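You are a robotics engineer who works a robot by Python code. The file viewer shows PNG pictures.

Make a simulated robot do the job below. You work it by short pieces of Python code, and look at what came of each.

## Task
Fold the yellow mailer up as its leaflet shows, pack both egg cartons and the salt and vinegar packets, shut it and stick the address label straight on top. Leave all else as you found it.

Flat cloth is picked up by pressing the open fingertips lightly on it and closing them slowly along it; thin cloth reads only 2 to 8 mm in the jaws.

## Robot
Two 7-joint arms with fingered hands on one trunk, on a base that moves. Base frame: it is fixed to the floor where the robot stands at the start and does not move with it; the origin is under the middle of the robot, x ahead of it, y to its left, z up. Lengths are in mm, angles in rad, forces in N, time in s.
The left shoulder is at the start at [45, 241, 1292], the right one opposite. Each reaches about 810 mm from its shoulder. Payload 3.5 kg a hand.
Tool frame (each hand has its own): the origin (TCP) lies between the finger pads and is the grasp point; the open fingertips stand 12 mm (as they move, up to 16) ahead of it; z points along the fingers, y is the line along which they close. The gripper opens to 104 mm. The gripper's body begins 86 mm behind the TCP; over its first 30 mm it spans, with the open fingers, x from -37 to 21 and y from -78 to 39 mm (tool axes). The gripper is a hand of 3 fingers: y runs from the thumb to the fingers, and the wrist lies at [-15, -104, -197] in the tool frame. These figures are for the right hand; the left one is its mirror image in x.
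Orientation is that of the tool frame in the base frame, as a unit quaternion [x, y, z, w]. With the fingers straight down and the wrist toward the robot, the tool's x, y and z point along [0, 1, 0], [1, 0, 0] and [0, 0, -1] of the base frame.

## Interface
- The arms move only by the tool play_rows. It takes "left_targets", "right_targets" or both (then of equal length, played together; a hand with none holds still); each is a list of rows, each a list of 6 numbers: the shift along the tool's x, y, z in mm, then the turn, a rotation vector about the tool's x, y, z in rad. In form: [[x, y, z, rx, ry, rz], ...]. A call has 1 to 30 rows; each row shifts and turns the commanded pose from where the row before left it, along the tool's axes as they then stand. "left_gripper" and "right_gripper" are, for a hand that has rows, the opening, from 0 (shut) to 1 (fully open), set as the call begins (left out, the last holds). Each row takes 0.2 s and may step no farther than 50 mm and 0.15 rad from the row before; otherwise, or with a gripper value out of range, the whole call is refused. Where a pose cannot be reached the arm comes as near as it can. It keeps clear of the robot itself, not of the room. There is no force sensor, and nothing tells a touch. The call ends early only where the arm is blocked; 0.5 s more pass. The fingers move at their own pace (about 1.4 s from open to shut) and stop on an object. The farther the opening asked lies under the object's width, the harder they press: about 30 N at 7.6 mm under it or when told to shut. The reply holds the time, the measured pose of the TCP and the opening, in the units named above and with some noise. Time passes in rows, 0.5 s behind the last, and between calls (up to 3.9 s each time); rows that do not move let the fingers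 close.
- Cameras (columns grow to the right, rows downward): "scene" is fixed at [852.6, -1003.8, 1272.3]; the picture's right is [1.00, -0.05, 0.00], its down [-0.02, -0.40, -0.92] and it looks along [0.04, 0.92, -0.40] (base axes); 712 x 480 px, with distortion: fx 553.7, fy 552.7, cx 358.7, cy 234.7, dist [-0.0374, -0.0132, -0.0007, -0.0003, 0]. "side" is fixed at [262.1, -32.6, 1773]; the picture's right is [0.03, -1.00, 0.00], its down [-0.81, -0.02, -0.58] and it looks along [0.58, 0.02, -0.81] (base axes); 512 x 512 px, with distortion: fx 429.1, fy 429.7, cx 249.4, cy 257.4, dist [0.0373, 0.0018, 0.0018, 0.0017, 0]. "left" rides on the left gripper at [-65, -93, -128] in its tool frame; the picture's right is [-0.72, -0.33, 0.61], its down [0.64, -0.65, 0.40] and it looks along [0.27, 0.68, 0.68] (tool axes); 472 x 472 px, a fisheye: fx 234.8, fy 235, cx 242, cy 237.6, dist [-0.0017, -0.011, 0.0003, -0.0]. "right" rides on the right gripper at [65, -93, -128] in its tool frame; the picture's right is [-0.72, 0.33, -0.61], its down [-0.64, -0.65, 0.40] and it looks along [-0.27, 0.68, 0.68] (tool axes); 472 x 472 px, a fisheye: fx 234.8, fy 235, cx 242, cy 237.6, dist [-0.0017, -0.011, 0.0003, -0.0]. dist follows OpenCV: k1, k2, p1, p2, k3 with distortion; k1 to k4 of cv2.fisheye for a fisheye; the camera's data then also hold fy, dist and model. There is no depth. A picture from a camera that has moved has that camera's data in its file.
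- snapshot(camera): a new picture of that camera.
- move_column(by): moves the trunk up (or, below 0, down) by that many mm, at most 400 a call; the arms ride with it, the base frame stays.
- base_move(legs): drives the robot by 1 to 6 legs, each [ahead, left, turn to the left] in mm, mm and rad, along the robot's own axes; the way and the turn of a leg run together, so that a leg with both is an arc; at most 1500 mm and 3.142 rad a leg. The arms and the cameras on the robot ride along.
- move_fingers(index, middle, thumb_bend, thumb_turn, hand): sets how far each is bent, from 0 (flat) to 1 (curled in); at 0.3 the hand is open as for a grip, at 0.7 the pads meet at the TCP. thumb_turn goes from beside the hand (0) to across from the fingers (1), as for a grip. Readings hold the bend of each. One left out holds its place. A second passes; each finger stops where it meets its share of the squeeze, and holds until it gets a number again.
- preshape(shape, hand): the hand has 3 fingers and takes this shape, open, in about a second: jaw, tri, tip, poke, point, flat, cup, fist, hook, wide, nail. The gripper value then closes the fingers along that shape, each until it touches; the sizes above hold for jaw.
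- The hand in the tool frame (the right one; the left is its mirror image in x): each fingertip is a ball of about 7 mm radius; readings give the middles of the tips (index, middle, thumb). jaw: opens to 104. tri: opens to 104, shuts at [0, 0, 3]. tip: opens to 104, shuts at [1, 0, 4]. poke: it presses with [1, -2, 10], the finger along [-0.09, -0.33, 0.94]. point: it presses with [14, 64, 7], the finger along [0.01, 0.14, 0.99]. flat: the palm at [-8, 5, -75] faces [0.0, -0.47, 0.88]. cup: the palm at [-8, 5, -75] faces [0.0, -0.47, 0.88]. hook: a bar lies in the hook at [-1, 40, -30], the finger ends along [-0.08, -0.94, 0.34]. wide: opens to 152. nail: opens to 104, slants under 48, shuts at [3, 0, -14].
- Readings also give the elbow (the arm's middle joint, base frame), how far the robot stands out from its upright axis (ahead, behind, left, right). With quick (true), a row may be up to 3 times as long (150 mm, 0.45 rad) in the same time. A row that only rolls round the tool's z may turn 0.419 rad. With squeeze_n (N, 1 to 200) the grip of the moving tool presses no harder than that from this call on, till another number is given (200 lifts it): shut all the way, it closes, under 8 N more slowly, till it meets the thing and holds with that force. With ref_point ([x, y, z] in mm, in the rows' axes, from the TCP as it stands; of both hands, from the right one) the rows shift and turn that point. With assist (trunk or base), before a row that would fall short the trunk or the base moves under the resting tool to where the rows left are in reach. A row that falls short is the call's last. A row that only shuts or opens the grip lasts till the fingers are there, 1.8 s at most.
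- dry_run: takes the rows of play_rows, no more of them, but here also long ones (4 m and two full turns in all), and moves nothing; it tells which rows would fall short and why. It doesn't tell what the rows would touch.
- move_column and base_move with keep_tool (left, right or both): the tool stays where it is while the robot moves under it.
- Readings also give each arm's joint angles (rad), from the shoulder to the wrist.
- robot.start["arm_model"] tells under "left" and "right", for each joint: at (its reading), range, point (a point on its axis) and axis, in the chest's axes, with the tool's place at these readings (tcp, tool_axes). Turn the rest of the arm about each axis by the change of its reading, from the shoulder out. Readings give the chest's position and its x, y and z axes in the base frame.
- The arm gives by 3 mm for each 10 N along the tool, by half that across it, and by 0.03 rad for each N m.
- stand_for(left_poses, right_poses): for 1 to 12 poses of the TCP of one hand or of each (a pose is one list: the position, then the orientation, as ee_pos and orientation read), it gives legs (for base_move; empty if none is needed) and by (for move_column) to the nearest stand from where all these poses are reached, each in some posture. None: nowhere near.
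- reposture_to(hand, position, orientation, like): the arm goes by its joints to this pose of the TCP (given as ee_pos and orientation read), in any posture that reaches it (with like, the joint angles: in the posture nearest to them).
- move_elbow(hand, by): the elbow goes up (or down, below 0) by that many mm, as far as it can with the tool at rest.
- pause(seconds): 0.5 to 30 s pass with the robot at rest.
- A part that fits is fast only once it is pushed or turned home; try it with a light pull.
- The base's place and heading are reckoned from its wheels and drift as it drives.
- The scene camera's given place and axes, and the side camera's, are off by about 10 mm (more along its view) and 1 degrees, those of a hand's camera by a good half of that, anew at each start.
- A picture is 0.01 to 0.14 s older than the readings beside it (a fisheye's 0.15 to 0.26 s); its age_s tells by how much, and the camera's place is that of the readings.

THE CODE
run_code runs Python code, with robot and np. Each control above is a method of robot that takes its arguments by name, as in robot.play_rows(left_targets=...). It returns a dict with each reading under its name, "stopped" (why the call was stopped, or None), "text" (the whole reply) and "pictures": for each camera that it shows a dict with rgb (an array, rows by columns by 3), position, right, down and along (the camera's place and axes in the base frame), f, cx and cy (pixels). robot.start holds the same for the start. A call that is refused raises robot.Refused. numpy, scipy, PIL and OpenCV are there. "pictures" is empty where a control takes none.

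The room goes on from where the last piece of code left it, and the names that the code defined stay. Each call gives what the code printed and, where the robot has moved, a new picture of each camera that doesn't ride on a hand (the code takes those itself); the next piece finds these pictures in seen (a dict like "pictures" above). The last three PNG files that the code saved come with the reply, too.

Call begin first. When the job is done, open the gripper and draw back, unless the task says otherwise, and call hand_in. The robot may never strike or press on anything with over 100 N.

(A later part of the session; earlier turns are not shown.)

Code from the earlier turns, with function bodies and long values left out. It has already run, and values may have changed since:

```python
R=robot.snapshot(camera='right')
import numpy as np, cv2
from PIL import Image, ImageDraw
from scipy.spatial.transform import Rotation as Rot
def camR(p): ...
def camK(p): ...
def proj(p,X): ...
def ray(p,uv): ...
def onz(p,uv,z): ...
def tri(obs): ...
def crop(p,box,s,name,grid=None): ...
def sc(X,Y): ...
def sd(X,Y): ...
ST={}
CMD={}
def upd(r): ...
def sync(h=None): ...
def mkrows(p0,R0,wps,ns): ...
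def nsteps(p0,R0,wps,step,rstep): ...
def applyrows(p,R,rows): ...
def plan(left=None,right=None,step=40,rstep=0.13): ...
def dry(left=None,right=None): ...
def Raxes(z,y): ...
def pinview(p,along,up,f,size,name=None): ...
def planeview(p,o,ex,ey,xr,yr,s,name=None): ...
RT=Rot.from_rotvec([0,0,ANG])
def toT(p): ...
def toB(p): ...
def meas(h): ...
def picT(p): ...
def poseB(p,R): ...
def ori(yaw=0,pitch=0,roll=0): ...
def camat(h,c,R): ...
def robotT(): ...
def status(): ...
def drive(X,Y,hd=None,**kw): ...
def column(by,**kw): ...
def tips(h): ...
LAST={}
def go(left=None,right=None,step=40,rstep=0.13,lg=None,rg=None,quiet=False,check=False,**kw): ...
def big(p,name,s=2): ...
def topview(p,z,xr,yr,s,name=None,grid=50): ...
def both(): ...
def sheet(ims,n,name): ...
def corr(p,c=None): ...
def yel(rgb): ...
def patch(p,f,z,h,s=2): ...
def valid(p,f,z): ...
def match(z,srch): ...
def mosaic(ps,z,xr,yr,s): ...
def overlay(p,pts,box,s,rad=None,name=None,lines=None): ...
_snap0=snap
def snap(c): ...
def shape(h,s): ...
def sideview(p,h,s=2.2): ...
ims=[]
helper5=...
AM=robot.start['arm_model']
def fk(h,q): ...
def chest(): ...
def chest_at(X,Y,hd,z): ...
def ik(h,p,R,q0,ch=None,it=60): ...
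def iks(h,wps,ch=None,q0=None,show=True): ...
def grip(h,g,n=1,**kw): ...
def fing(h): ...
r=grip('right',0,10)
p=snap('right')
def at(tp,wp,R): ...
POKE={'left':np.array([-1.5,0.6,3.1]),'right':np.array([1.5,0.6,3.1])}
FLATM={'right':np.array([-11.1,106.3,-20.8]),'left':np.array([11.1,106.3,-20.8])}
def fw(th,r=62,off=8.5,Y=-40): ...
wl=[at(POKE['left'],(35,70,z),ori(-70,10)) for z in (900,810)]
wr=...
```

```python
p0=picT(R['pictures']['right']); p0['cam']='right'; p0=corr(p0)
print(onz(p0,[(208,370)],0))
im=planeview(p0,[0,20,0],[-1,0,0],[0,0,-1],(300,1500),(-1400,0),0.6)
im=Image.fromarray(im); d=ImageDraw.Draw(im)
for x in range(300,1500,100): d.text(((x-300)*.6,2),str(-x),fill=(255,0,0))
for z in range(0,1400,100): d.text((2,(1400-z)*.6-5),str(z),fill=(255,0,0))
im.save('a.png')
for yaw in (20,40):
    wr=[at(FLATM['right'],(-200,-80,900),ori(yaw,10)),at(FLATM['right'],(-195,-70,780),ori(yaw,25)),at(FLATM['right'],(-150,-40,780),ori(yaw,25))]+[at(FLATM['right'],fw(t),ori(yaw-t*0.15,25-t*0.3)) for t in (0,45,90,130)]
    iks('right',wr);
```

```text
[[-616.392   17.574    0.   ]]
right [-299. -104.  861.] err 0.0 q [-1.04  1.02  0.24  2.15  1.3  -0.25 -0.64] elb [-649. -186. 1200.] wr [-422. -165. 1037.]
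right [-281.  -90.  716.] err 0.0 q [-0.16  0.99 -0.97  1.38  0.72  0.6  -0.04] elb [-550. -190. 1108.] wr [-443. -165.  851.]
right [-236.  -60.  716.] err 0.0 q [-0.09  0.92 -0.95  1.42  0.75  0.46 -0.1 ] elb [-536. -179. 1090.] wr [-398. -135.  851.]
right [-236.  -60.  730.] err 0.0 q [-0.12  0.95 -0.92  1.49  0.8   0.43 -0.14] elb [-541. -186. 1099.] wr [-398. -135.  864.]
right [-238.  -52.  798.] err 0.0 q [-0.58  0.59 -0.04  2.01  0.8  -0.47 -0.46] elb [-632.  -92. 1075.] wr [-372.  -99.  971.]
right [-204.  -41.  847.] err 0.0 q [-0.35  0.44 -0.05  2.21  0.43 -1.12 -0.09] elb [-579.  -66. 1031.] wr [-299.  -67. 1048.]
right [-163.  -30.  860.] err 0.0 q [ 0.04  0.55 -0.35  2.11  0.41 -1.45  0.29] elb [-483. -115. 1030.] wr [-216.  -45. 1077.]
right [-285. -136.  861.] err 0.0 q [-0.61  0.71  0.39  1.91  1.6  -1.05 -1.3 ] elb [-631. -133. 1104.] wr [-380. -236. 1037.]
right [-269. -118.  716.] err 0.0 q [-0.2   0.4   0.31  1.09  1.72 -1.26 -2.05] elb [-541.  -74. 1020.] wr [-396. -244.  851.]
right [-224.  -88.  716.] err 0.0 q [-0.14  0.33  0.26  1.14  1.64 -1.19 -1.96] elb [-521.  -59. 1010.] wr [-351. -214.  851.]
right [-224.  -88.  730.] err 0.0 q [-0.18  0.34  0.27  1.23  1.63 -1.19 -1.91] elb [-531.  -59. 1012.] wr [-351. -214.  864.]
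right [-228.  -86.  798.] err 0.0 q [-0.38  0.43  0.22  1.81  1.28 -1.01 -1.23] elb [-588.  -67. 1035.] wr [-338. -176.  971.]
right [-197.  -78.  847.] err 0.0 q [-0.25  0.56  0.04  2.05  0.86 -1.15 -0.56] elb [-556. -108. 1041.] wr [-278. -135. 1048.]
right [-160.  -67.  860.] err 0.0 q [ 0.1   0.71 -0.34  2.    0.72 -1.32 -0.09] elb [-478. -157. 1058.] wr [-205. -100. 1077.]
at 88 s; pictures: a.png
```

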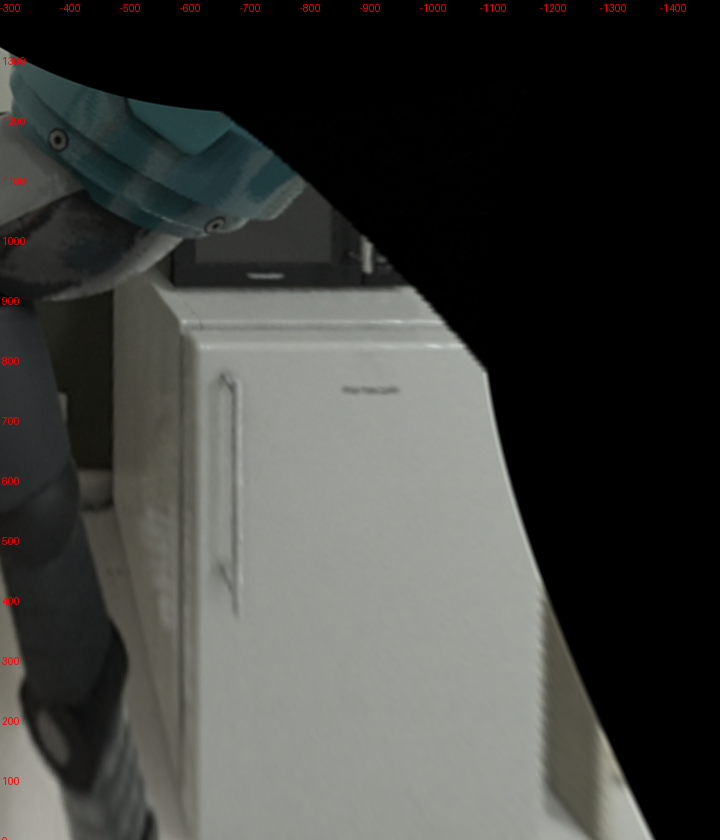

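```python
drive(-392,255,-15); status()
go(left=at(POKE['left'],(35,70,900),ori(-70,10)),right=at(FLATM['right'],(-60,-150,950),ori(30,0)),check=True)
pl,pr=both()
sheet([topview(pl,803,(-190,190),(-200,250),1.6),topview(pr,803,(-190,190),(-200,250),1.6)],2,'a.png')
go(left=at(POKE['left'],(35,70,818),ori(-70,10)))
for z in (814,812,810,808,806,804):
    go(left=at(POKE['left'],(35,70,z),ori(-70,10)),quiet=True)
    e=meas('left')[0]-CMD['left'][0]
    print(z,e.round(1),tips('left')[0].round(1),ST['left_fingertips'][0])
    if e[2]>2.0: break
```

```text
t 88.8 robot -388 261 -14.8 chest [-368.  252. 1294.]
left [114.1 237.8 999. ] z [ 0.16 -0.2  -0.97] y [ 0.63 -0.74  0.26] w 0.0 elb [-104.  602. 1084.] q [0.599, 0.635, -0.71, 2.016, 0.62, -1.049, 0.304]
right [ 91.3 -81.4 998.8] z [ 0.    0.01 -1.  ] y [ 1. -0.  0.] w 95.9 elb [-265. -161. 1092.] q [0.716, 0.492, -0.501, 1.721, 0.578, -1.415, 0.29]
left at [ 35.1  72.8 903.1] err [-0.9  1.3  0.2] rot [-0.001 -0.001 -0.003] w 0.0
right at [-158.6 -194.   931.4] err [-1.  -0.4  2.2] rot [-0.002 -0.004 -0.002] w 95.9
left at [ 33.9  72.2 820.8] err [-2.1  0.6 -0.1] rot [-0.001 -0.001 -0.003] w 0.0
814 [-2.   0.6 -0.4] [ 31.7  70.  813.8] [-2.9, 0.8, 2.9]
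812 [-0.5  0.3  0.6] [ 33.2  69.7 812.8] [-2.9, 0.8, 2.9]
810 [0.1 0.  0.2] [ 33.8  69.4 810.4] [-2.9, 0.8, 2.9]
808 [ 0.3 -0.3  1.7] [ 34.8  69.9 809.6] [-1.9, 0.3, 3.1]
806 [-1.4 -0.2  4. ] [ 33.2  69.9 809.9] [-1.9, 0.3, 3.1]
at 95 s; pictures: scene, side, a.png
```

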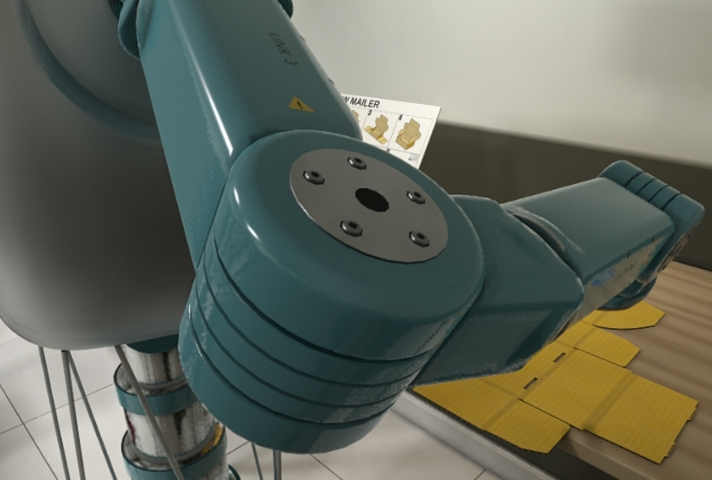

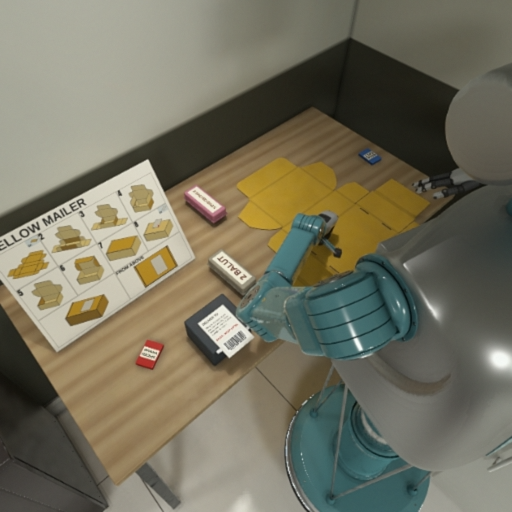

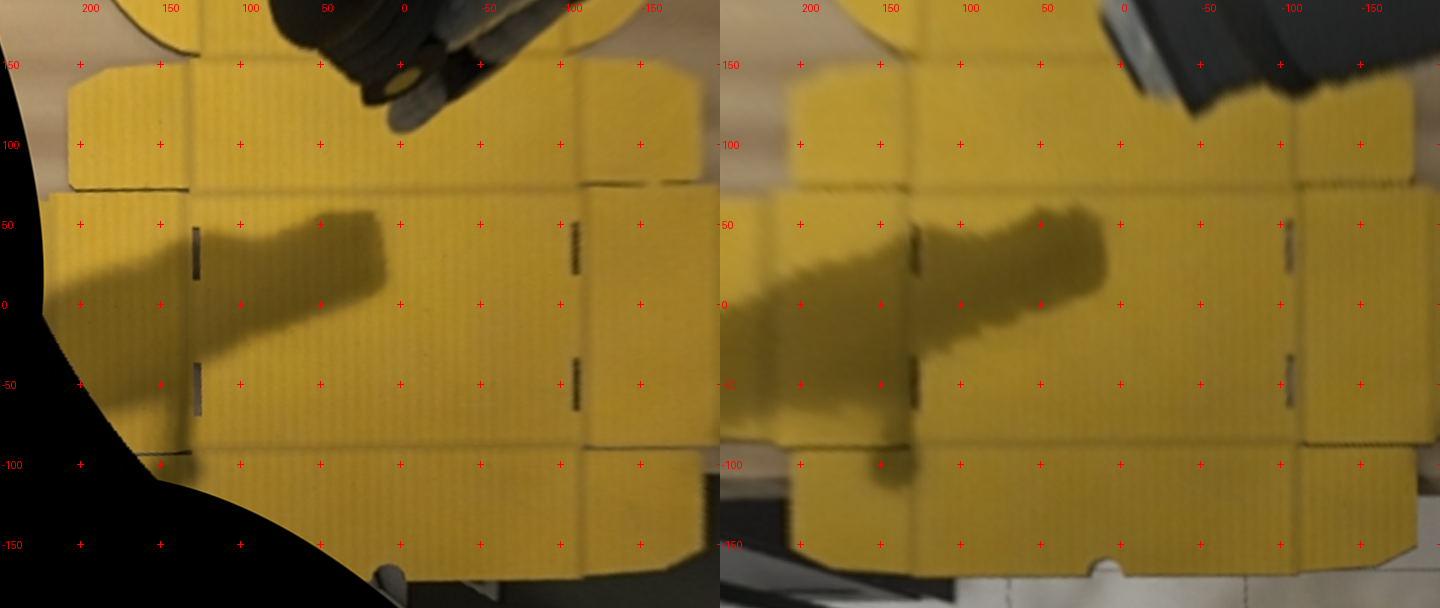

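```python
FM=FLATM['right']
go(right=[at(FM,(-190,-120,900),ori(40,15)),at(FM,(-195,-80,778),ori(38,25))],check=True); print(toT(ST['right_elbow']))
go(right=[at(FM,(-150,-40,778),ori(35,25))],check=True,step=20); print(toT(ST['right_elbow']))
go(right=[at(FM,fw(t),ori(35-t*0.15,25-t*0.3)) for t in (0,10,20,30,40,50)],step=10)
pl,pr=both(); big(pl,'l.png'); big(pr,'r.png'); fing('right')
```

```text
NOTE:  stopped in row 5 (right hand): the arm was blocked; the commanded pose is now the measured one
STOPPED: stopped in row 5 (right hand): the arm was blocked; the commanded pose is now the measured one
Traceback (most recent call last):
  File "code21", line 3, in <module>
    go(right=[at(FM,(-190,-120,900),ori(40,15)),at(FM,(-195,-80,778),ori(38,25))],check=True); print(toT(ST['right_elbow']))
    ~~^^^^^^^^^^^^^^^^^^^^^^^^^^^^^^^^^^^^^^^^^^^^^^^^^^^^^^^^^^^^^^^^^^^^^^^^^^^^^^^^^^^^^^^
RuntimeError: stopped
at 96 s; pictures: scene, side
```

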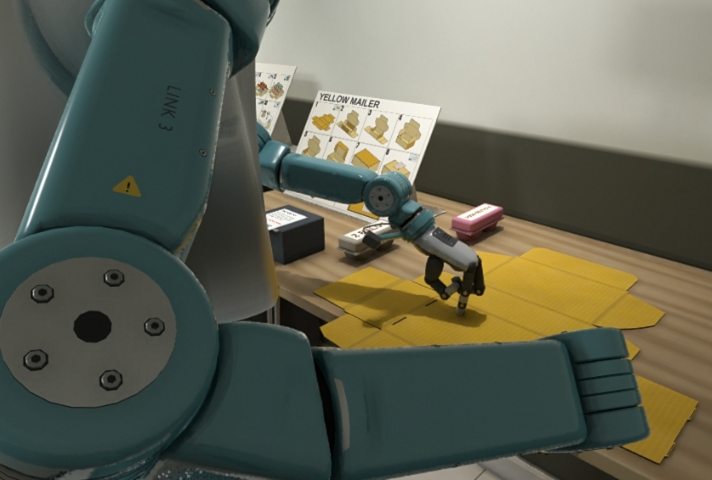

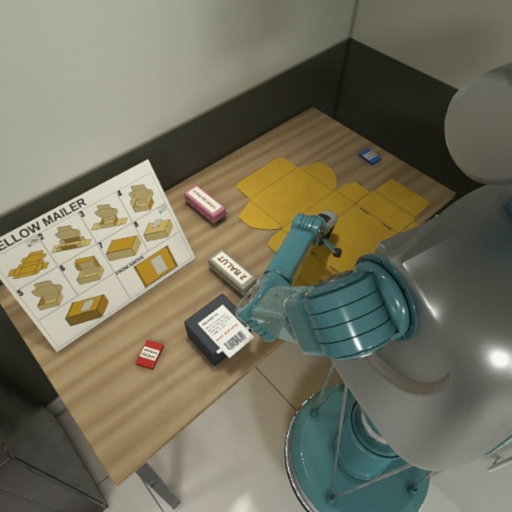

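```python
print(LAST['r']['text']); status()
c,C=chest(); P_,M,pts,_=fk('right',ST['right_joint angles']); print((pts@C.T+c).round())
pr=snap('right'); big(pr,'r.png')
```

```text
time_s: 96.4
left_ee_pos: [1036.1, -225.6, 813.0]
left_orientation: [0.85, 0.518, 0.044, 0.08]
left_width: 0.0
left_shape: poke
left_bend: [0.71, 0.93, 1.0, 1.0]
left_fingertips: [[-1.9, 0.3, 3.1], [8.6, -3.5, -47.0], [-6.3, -3.3, -41.2]]
left_joint angles: [0.627, 0.145, -1.072, 1.274, 0.621, -0.637, -0.086]
left_elbow: [667.1, -48.8, 1039.0]
right_ee_pos: [1003.7, -597.9, 875.7]
right_orientation: [0.08, 0.992, 0.099, 0.005]
right_width: 95.9
right_shape: flat
right_bend: [0.01, 0.0, 0.71, 0.0]
right_fingertips: [[11.7, 96.2, -25.3], [-11.6, 106.8, -18.7], [40.9, 56.9, -46.4]]
right_joint angles: [-0.73, 0.806, 0.461, 1.894, 1.768, -0.977, -1.354]
right_elbow: [746.0, -827.4, 1136.7]
right joints allow a turn about the tool's z of: [1.745, -2.793]
trunk travel left (down, up): [-387.0, 367.0]
robot x, y, heading: [597.6, -374.4, 0.492]
stands out: [499.0, 240.0, 334.0, 568.0]
chest position: [618.9, -367.3, 1291.6]
chest axes: [[0.8796, 0.4707, -0.0688], [-0.4718, 0.8817, -0.0002], [0.0606, 0.0326, 0.9976]]
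stopped in row 5 (right hand): the arm was blocked; the commanded pose is now the measured one
t 96.4 robot -388 261 -14.8 chest [-367.  252. 1292.]
left [ 34.7  70.8 813. ] z [ 0.05 -0.17 -0.98] y [ 0.33 -0.93  0.18] w 0.0 elb [-115.  452. 1039.] q [0.627, 0.145, -1.072, 1.274, 0.621, -0.637, -0.086]
right [-242.9 -179.4  875.7] z [ 0.15  0.13 -0.98] y [0.78 0.6  0.2 ] w 95.9 elb [-588. -172. 1137.] q [-0.73, 0.806, 0.461, 1.894, 1.768, -0.977, -1.354]
[[-392.   79. 1290.]
 [-409.   14. 1290.]
 [-469.  -38. 1247.]
 [-588. -173. 1133.]
 [-518. -221. 1094.]
 [-344. -279. 1048.]
 [-311. -254. 1011.]]
at 96 s; pictures: r.png
```

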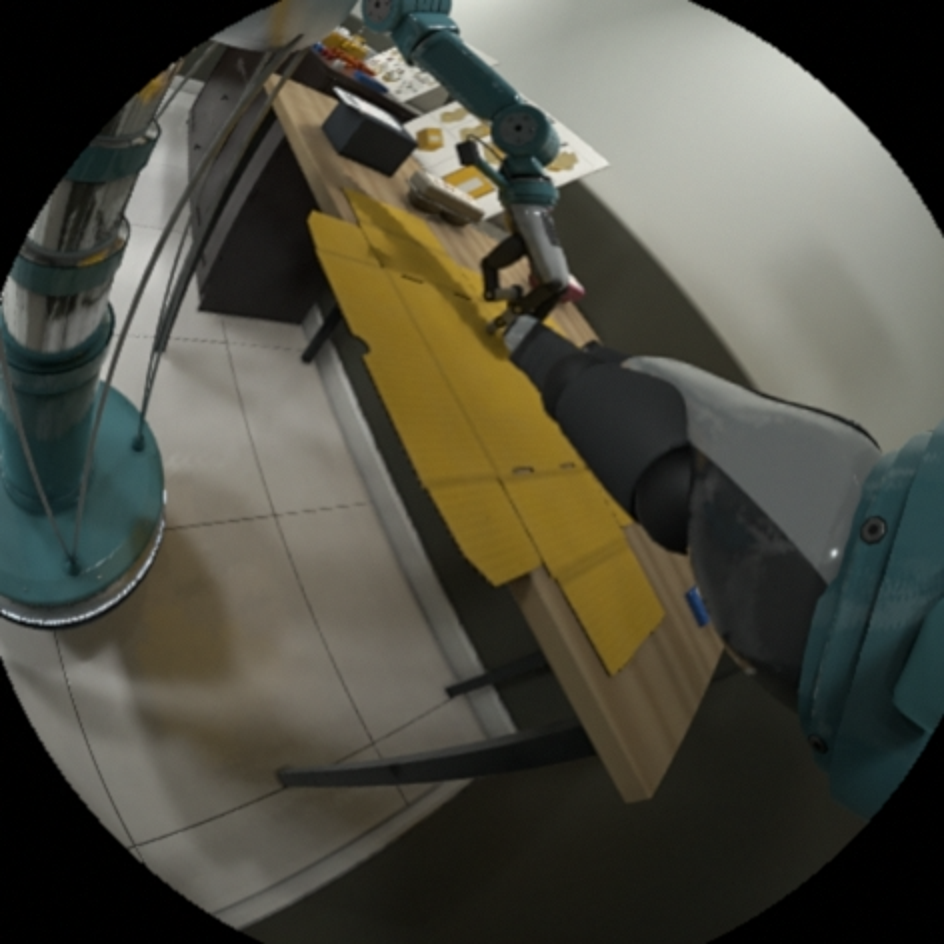

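```python
go(right=at(FM,(-40,-130,950),ori(30,5)),step=25); print(toT(ST['right_elbow']))
go(left=at(POKE['left'],(35,70,900),ori(-70,10)))
w=[(np.array([100,-60,1020.]),ori(-20,0))]
go(right=w,check=True)
w=[(np.array([-30,120,1000.]),ori(-90,20)),(np.array([-120,100,1020.]),ori(-115,35))]
iks('left',w); print(dry(left=w))
```

```text
right at [-136.  -173.4  919.6] err [-0.3 -1.  -0.4] rot [-0.009  0.006  0.001] w 95.9
[-510.583 -234.337 1147.1  ]
left at [ 34.5  73.  908.6] err [-1.6  1.4  5.7] rot [-0.011  0.003 -0.004] w 0.0
right at [ 100.9  -59.7 1020.2] err [0.9 0.3 0.2] rot [-0.008 -0.002 -0.003] w 95.9
left [ -30.  120. 1000.] err 0.0 q [ 0.73  0.49 -0.99  2.    1.02 -0.91 -0.2 ] elb [ -80.  549. 1080.] wr [ -15.  286. 1150.]
left [-120.  100. 1020.] err 0.0 q [ 0.68  0.45 -1.02  1.94  1.6  -0.84 -0.84] elb [ -90.  540. 1068.] wr [ -22.  274. 1122.]
every row is in reach
left fingertips at the last pose, as now bent (base frame): [[900.0, -311.0, 1022.0], [900.0, -277.0, 1060.0], [887.0, -285.0, 1056.0]]
at 101 s; pictures: scene, side
```

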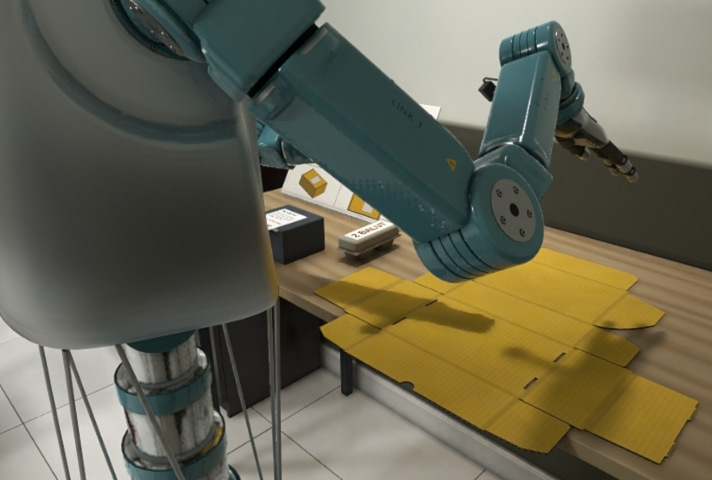

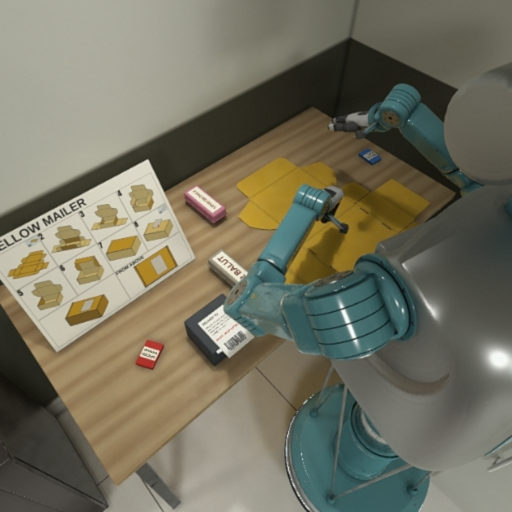

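```python
sync('left')
src=open('helper4.py').read().replace("for h in rows: sync(h)","sync()")
open('helper4.py','w').write(src); exec(src)
go(left=[(np.array([-30,120,950.]),ori(-90,20)),(np.array([-120,60,930.]),ori(-115,35))],check=True)
f1,_=both()
go(left=[(np.array([-60,40,1060.]),ori(-105,35))],check=True)
f2,_=both()
big(f1,'a.png'); big(f2,'b.png')
```

```text
left at [-117.3   57.9  929.6] err [ 2.7 -2.1 -0.4] rot [ 0.001 -0.003  0.   ] w 0.0
left at [ -60.3   38.9 1060.3] err [-0.3 -1.1  0.3] rot [ 0.006 -0.002 -0.002] w 0.0
at 106 s; pictures: scene, side, a.png, b.png
```

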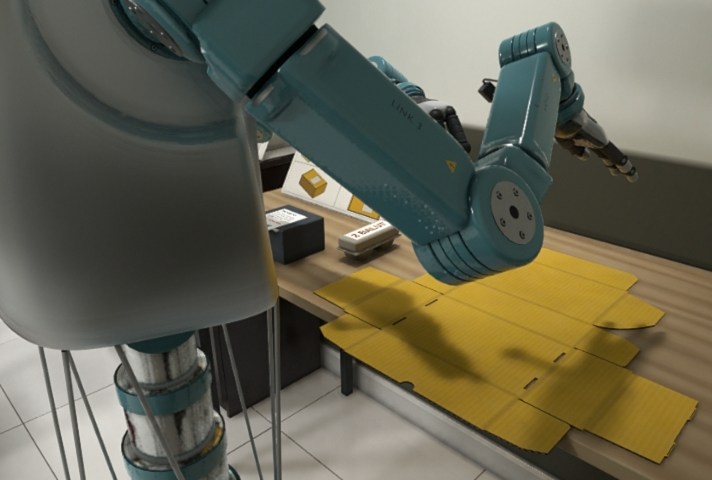

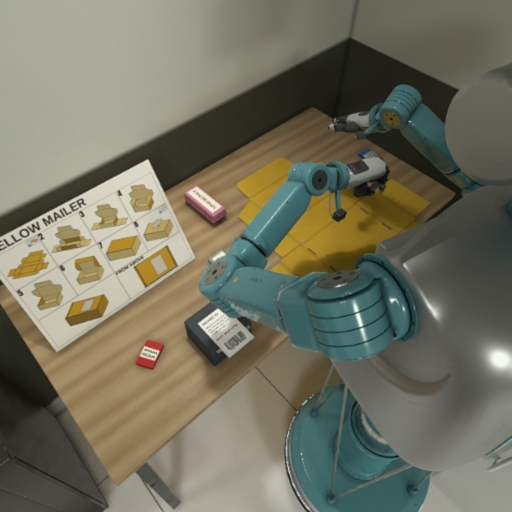

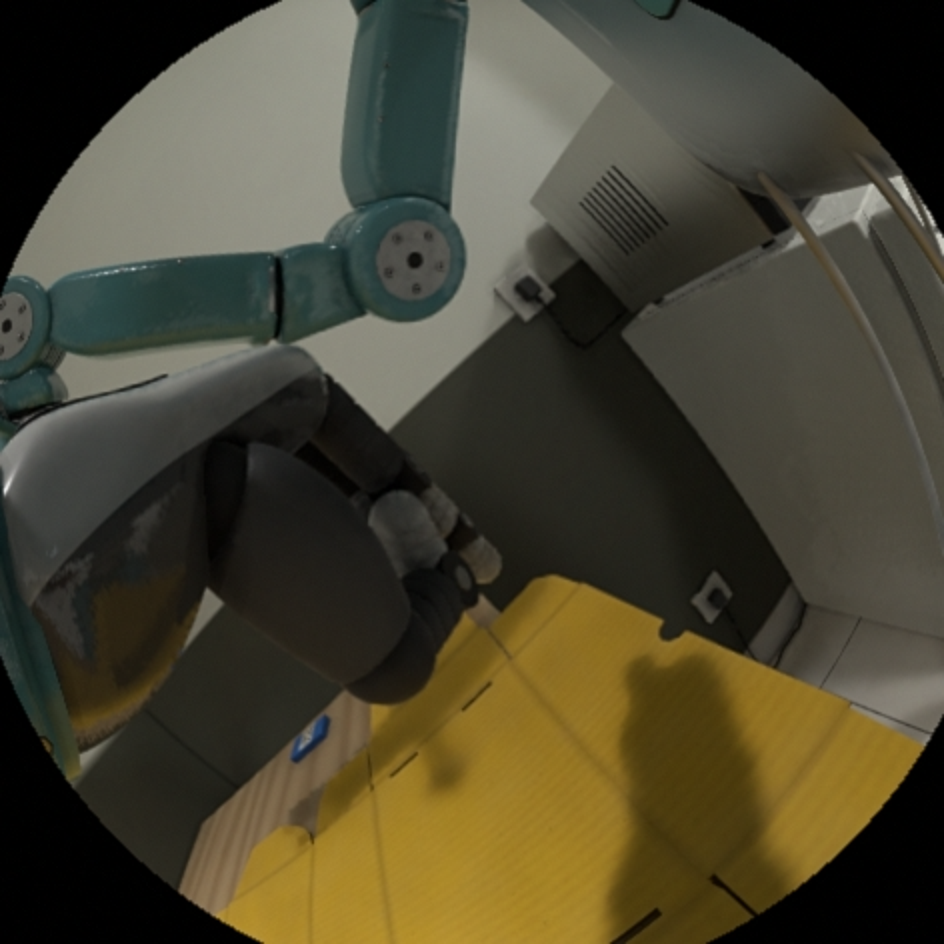

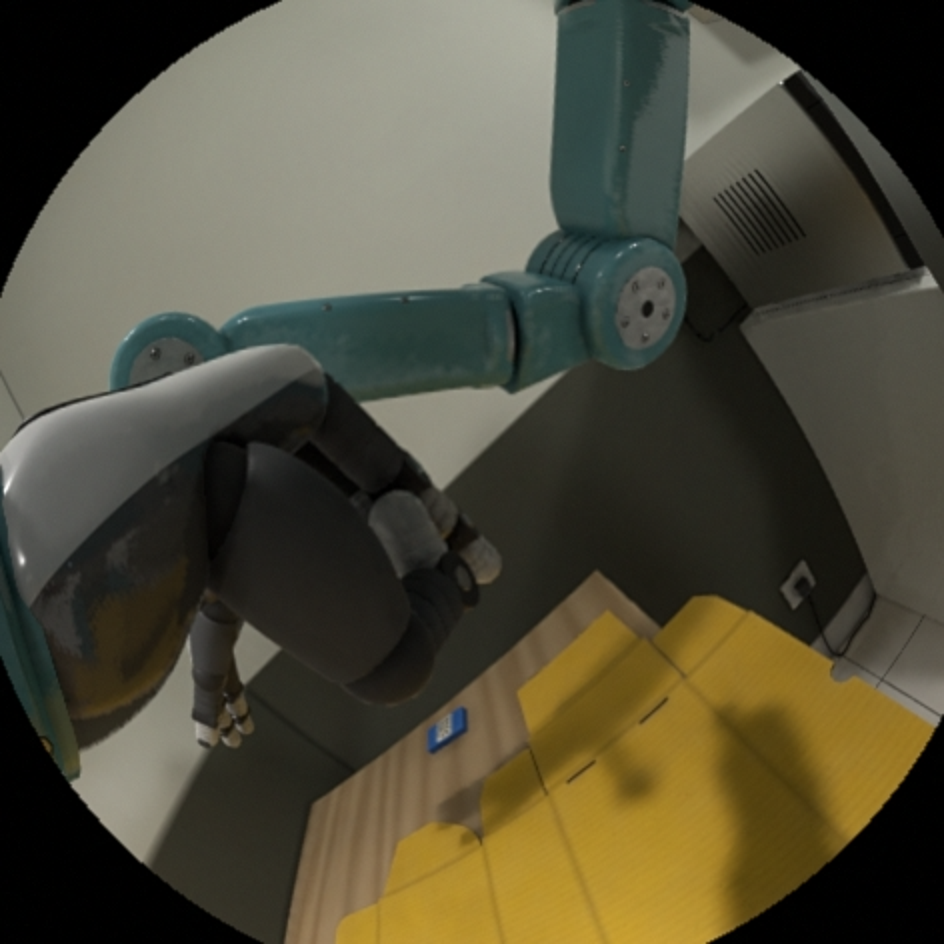

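```python
H2=lambda u,v:(u/2-.25,v/2-.25)
print('fridge top back',tri([(f1,H2(622,333)),(f2,H2(741,325))]))
print('mw bottom back',tri([(f1,H2(633,313)),(f2,H2(752,309))]))
print('socket',tri([(f1,H2(713,596)),(f2,H2(798,584))]))
print('fridge floor',tri([(f1,H2(806,604)),(f2,H2(876,594))]), onz(f1,H2(806,604),0))
def onplane(p,uv,o,n):
    v=ray(p,uv); n=np.array(n,float); t=((np.array(o)-p['position'])@n)/(v@n); return p['position']+v*t[:,None]
for X in (-615,-640):
    print(X,onplane(f2,[H2(798,70),H2(922,266),H2(752,309),H2(741,325)],[X,0,0],[1,0,0]),onplane(f1,[H2(531,203)],[X,0,0],[1,0,0]))
print('wall base',onz(f1,[H2(777,668)],0))
print('table corners',onz(f2,[H2(597,570),H2(312,805)],800))
print('blue',onz(f2,[H2(447,730)],808))
```

```text
fridge top back (array([-608.562, -513.795,  848.977]), [0.7, 0.7])
mw bottom back (array([-632.726, -482.809,  865.055]), [2.0, 2.0])
socket (array([-412.45 , -529.308,  315.023]), [2.1, 2.1])
fridge floor (array([-587.867, -497.177,   57.805]), [2.4, 2.4]) [[-616.941 -538.87     0.   ]]
-615 [[-615.     -85.16  1134.877]
 [-615.     -96.173  874.658]
 [-615.    -463.898  871.801]
 [-615.    -521.574  846.41 ]] [[-615.    -454.397 1129.194]]
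-640 [[-640.     -98.313 1136.22 ]
 [-640.    -109.846  863.708]
 [-640.    -494.943  860.716]
 [-640.    -555.344  834.126]] [[-640.    -488.207 1136.893]]
wall base [[-426.615 -501.774    0.   ]]
table corners [[-102.808 -382.124  800.   ]
 [ 521.035 -379.643  800.   ]]
blue [[ 183.279 -309.122  808.   ]]
at 106 s; pictures: none, as the robot has not moved
```

```python
helper6 = r'''
BOXES={'microwave':((-1200,-600,0),(-632,-90,1140)),'fridge':((-1300,-600,0),(-606,60,852)),'wallR':((-2000,-900,0),(2000,-522,3000)),'wallB':((555,-900,0),(900,3000,3000)),
'table':((-110,-383,765),(522,835,800)),'printer':((-45,410,800),(95,545,885)),'leaflet':((245,365,800),(420,830,1050))}
def boxd(p,b):
    lo,hi=np.array(b[0]),np.array(b[1]); d=np.maximum(np.maximum(lo-p,p-hi),0); return np.linalg.norm(d,axis=-1)
def armclear(pts):
    S=np.concatenate([np.linspace(pts[1],pts[3],5),np.linspace(pts[3],pts[4],2),np.linspace(pts[4],pts[5],4),pts[6:7]])
    rad=np.array([60]*7+[45]*4+[38])
    return min((float((boxd(S,b)-rad).min()),n) for n,b in BOXES.items())
def ikmin(h,p,R,q0,ch=None):
    return ik(h,p,R,q0,ch,it=12)
def pathcheck(h,rows,ch=None):
    p,R=CMD[h]; q=np.array(ST[h+'_joint angles']); worst=(1e9,'');we=0
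    for r in rows:
        p,R=applyrows(p,R,[r]); q,e,pts=ikmin(h,p,R,q,ch); worst=min(worst,armclear(pts)); we=max(we,e)
    return worst,we,pts[3].round(),q.round(2)
def nowclear(h):
    c,C=chest(); _,_,pts,_=fk(h,ST[h+'_joint angles']); return armclear(pts@C.T+c)
_go0=go
def go(left=None,right=None,step=40,rstep=0.13,margin=30,**kw):
    rows=plan(left,right,max(step,20),rstep)
    for h in rows:
        w,e,elb,q=pathcheck(h,rows[h])
        if w[0]<min(margin,nowclear(h)[0]-3): raise RuntimeError(f'{h} clearance {w} elbow {elb}')
    ok=_go0(left,right,step,rstep,**kw)
    for h in rows:
        c=nowclear(h)
        if c[0]<60: print(h,'clearance now',c,toT(ST[h+'_elbow']).round())
    return ok
def pre(left=None,right=None):
    rows=plan(left,right,30,0.13)
    for h in rows: print(h,pathcheck(h,rows[h]))
    print(dry(left,right).split('\n')[0])
'''
open('helper6.py','w').write(helper6); exec(helper6)
go(left=[(np.array([0,90,980.]),ori(-80,20)),at(POKE['left'],(35,70,830),ori(-70,10))],check=True)
for yaw in (55,70):
    w=[at(FM,(-60,-150,950),ori(yaw-20,10)),at(FM,(-150,-170,900),ori(yaw,20)),at(FM,(-195,-130,840),ori(yaw,25))]
    pre(right=w)
    w+=[at(FM,(-195,-110,775),ori(yaw,25)),at(FM,(-150,-50,775),ori(yaw,25))]+[at(FM,fw(t),ori(yaw-t*0.15,25-t*0.3)) for t in (0,45,90,130)]
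    pre(right=w)
```

```text
left at [ 34.8  69.1 833.8] err [-1.2 -2.4  0.9] rot [-0.003 -0.006  0.002] w 0.0
right ((53.27086126211452, 'microwave'), np.float64(4.892639200916597e-13), array([-496., -185., 1079.]), array([-0.22,  0.79,  0.04,  1.06,  2.08, -1.39, -2.14]))
every row is in reach
right ((32.98668602819339, 'microwave'), np.float64(5.182127361495112e-13), array([-453., -214., 1096.]), array([ 0.02,  0.91, -0.37,  2.07,  0.91, -1.19, -0.29]))
every row is in reach
right ((62.845171576680286, 'wallR'), np.float64(6.147952597404587e-13), array([-418., -201., 1077.]), array([ 0.16,  0.79, -0.18,  0.73,  1.92, -1.64, -2.3 ]))
every row is in reach
right ((29.903566266918915, 'table'), np.float64(1944.168740706366), array([-332.,  123., 1562.]), array([ 2.95, -0.38, -0.53,  0.05,  1.53, -1.98, -2.98]))
right hand would fall short: row 6 (row 6: the arm is stretched; short by 23.0 mm and 0.0 rad; another posture of the arm reaches the last pose; with assist the robot looks for a place from which the rows are in reach)
at 108 s; pictures: scene, side
```

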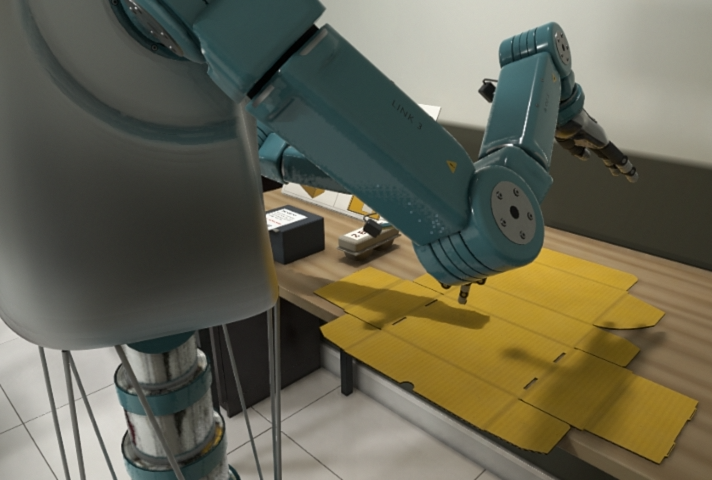

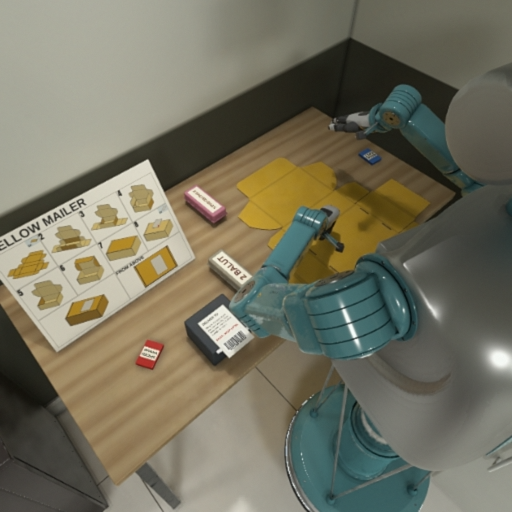

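```python
go(left=at(POKE['left'],(35,70,807),ori(-70,10)),step=10)
yaw=57
for w in [at(FM,(40,-130,980),ori(15,5)),at(FM,(-60,-150,950),ori(37,10)),at(FM,(-110,-165,920),ori(50,18)),at(FM,(-150,-170,890),ori(yaw,23)),at(FM,(-180,-150,860),ori(yaw,25)),at(FM,(-195,-125,830),ori(yaw,25))]:
    go(right=w,step=25,check=True); print(toT(ST['right_elbow']).round(),nowclear('right'))
```

```text
left at [ 37.5  69.  812.4] err [ 1.5 -2.6  2.5] rot [-0.007 -0.006  0.003] w 0.0
right at [ -63.5 -146.4  950.4] err [-0.1 -0.2  0.4] rot [-0.007  0.    -0.004] w 95.9
[-455. -225. 1118.] (118.25876277445843, 'microwave')
right at [-147.  -202.8  912.7] err [ 0.4 -0.9  1.6] rot [-0.007  0.001 -0.005] w 95.9
right clearance now (59.09391362573449, 'microwave') [-511. -233. 1151.]
[-511. -233. 1151.] (59.09391362573449, 'microwave')
right at [-179.3 -231.4  867.1] err [ 0.1 -1.  -0.3] rot [-0.004 -0.004 -0.003] w 95.9
[-490. -217. 1113.] (79.60919195102747, 'microwave')
right at [-207.4 -240.   829.8] err [ 0.8 -0.8  0.5] rot [-0.002 -0.004 -0.002] w 95.9
[-461. -210. 1096.] (84.29570780152198, 'wallR')
right at [-236.2 -219.5  796.2] err [ 0.8 -2.1 -0. ] rot [-0.005 -0.    -0.003] w 95.9
[-471. -196. 1084.] (98.49856390576474, 'microwave')
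right at [-251.9 -194.6  767.3] err [ 0.1 -2.2  1.1] rot [-0.005 -0.    -0.003] w 95.9
[-480. -183. 1070.] (91.57214440588768, 'microwave')
at 117 s; pictures: scene, side
```

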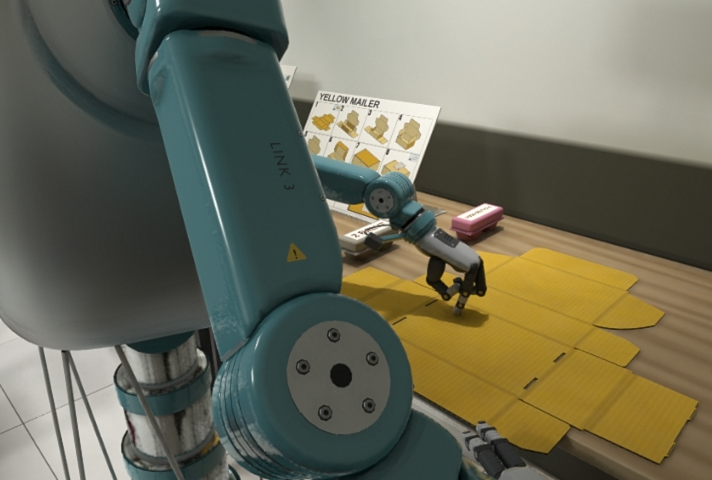

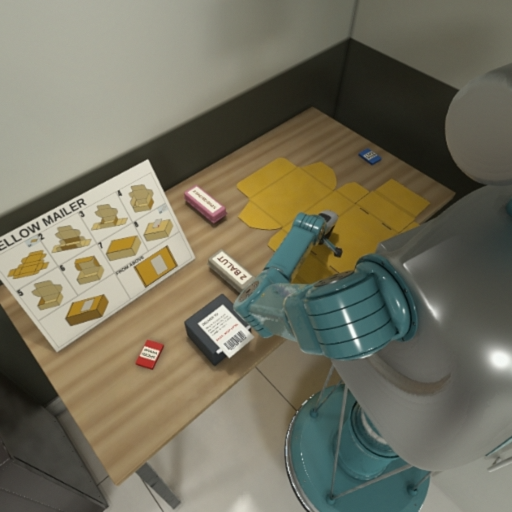

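```python
for w in [at(FM,(-195,-110,778),ori(yaw,25)),at(FM,(-150,-50,778),ori(yaw,25))]:
    go(right=w,step=25,check=True); print(toT(ST['right_elbow']).round(),nowclear('right'))
go(right=[at(FM,fw(t),ori(yaw,25)) for t in (0,10,20)],step=10,check=True)
pl,pr=both(); big(pl,'a.png')
go(right=[at(FM,fw(t),ori(yaw,25-(t-20)*0.15)) for t in (30,40,50)],step=10,check=True);print(toT(ST['right_elbow']).round(),nowclear('right'))
pl,pr=both(); big(pl,'l.png'); big(pr,'r.png'); fing('right')
```

```text
right at [-250.2 -179.3  714.9] err [ 1.8 -1.9  0.7] rot [-0.002 -0.    -0.003] w 95.9
[-432. -165. 1046.] (139.20818137883157, 'microwave')
right at [-205.1 -118.6  714.2] err [ 1.9 -1.2 -0. ] rot [-0.004  0.004 -0.002] w 95.9
[-449. -144. 1034.] (117.6781485151796, 'table')
right at [-205.5 -109.3  750.6] err [ 0.7 -2.  -0.8] rot [-0.002  0.002 -0.   ] w 95.9
right at [-194.8 -112.   786.3] err [-0.9 -0.7 -1. ] rot [-0.001 -0.007  0.003] w 95.9
[-503. -164. 1067.] (70.38386597515182, 'microwave')
right flat [0.01, 0.0, 0.71, 0.0] [[11.7, 96.2, -25.3], [-12.1, 106.9, -21.0], [40.9, 56.9, -46.4]] 95.9
at 124 s; pictures: scene, side, a.png, l.png, r.png
```

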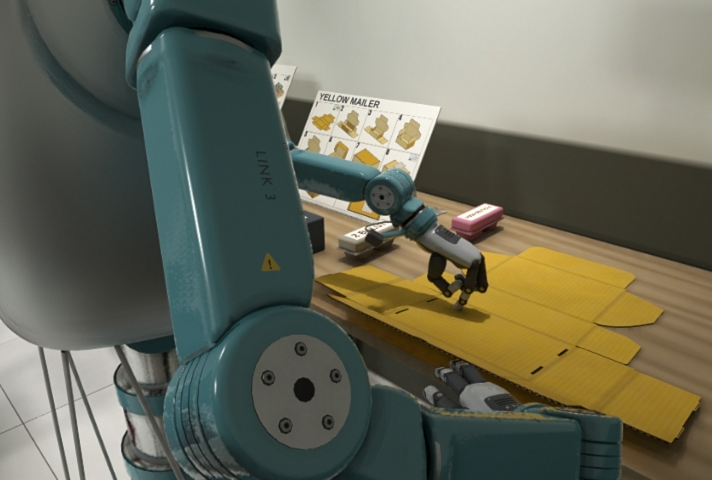

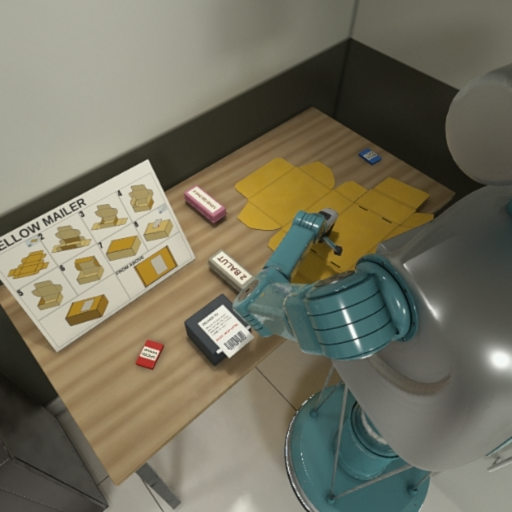

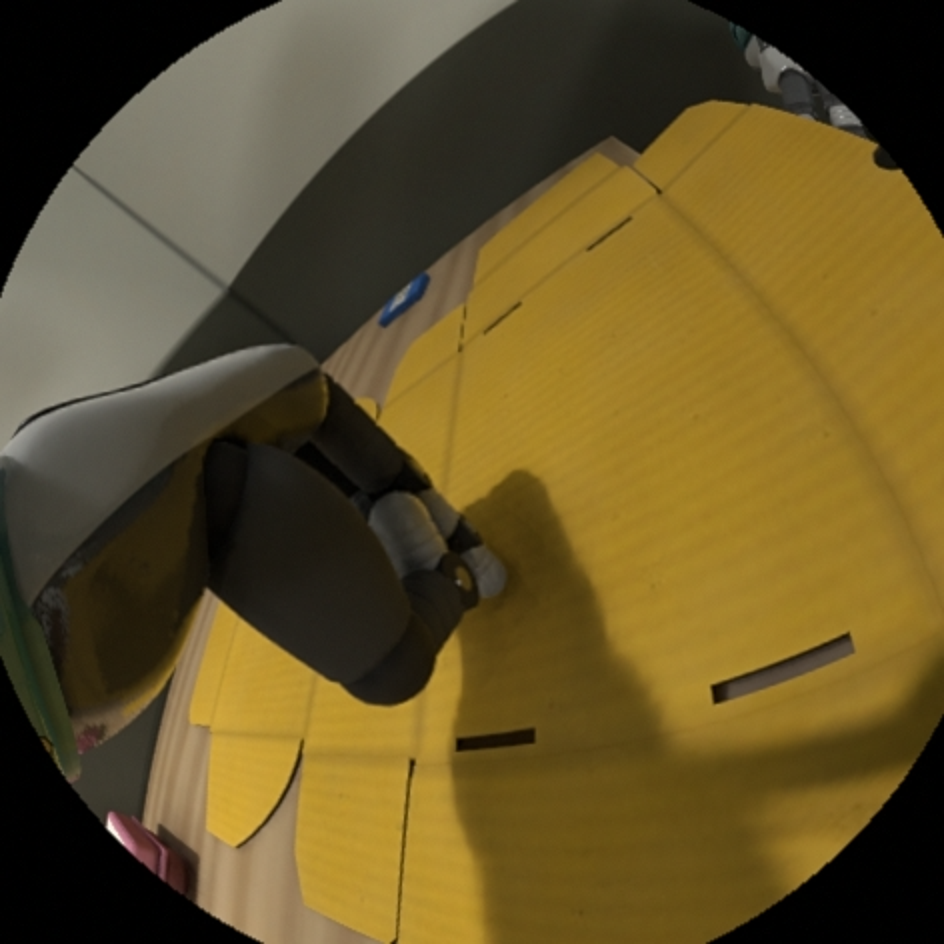

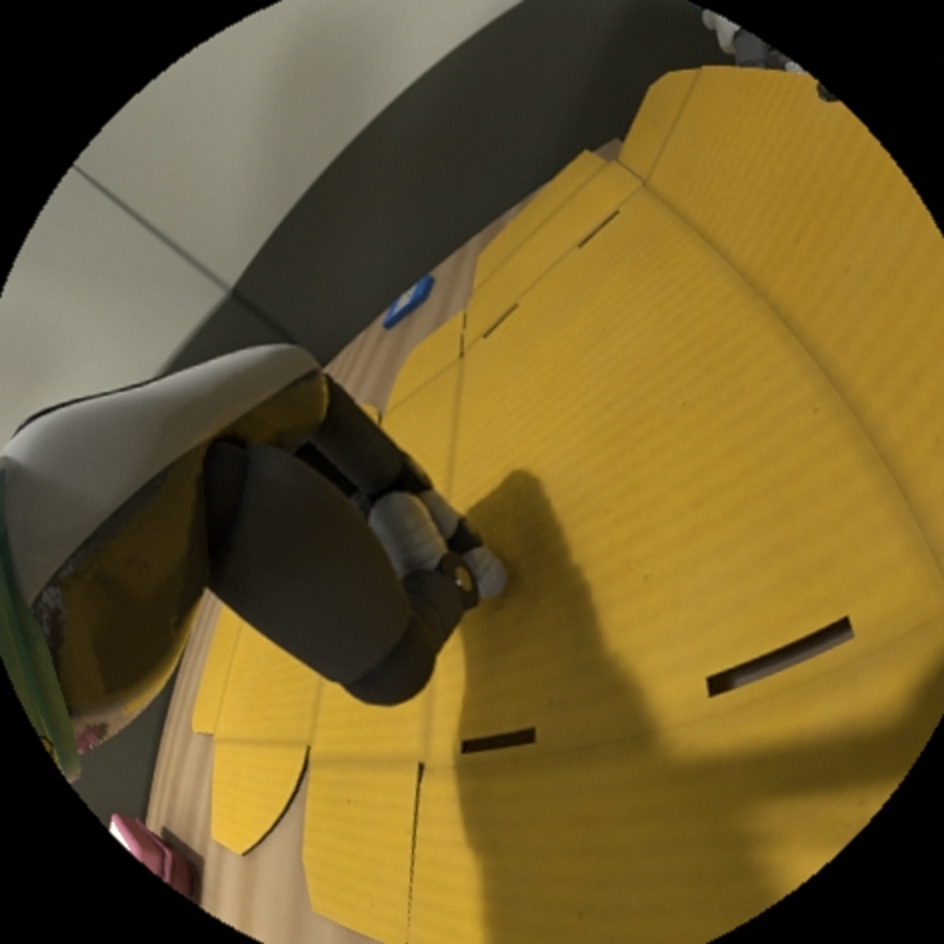

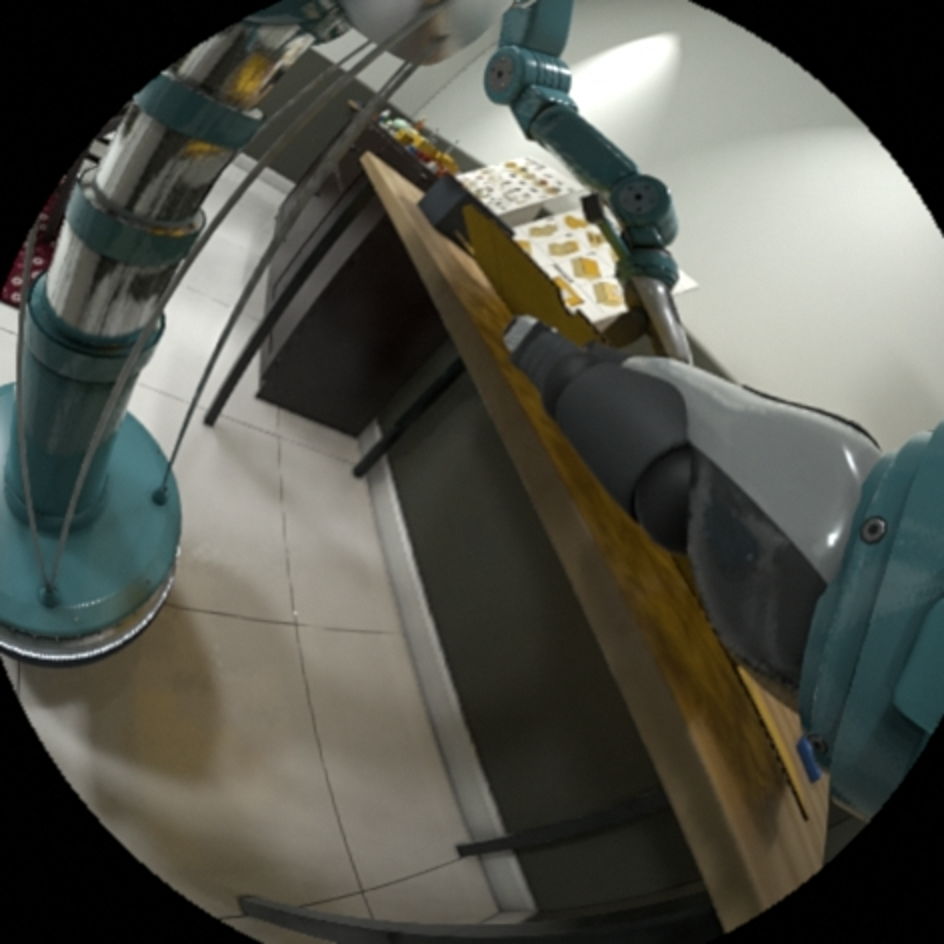

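```python
go(right=[at(FM,fw(30),ori(yaw,24)),at(FM,(-160,-60,800),ori(yaw,25)),at(FM,(-195,-110,795),ori(yaw,25))],step=15,check=True)
go(left=at(POKE['left'],(20,60,900),ori(-80,10)))
shape('left','jaw'); upd(robot.pause(seconds=1.5))
pl,pr=both(); big(pl,'l.png'); big(pr,'r.png'); fing('left')
topview(pl,803,(-190,190),(-320,250),2,'a.png');
```

```text
right at [-251.1 -178.4  731.6] err [ 0.9 -1.   0.4] rot [-0.007  0.     0.001] w 95.9
left at [ 22.5  60.2 903.2] err [ 1.2 -1.2  0.3] rot [ 0.003 -0.003  0.002] w 0.0
left jaw [0.3, 0.3, 0.34, 0.97] [[-5.5, 58.7, 2.4], [11.1, 58.7, 4.2], [0.4, -60.5, 1.5]] 96.4
at 134 s; pictures: scene, side, l.png, r.png, a.png
```

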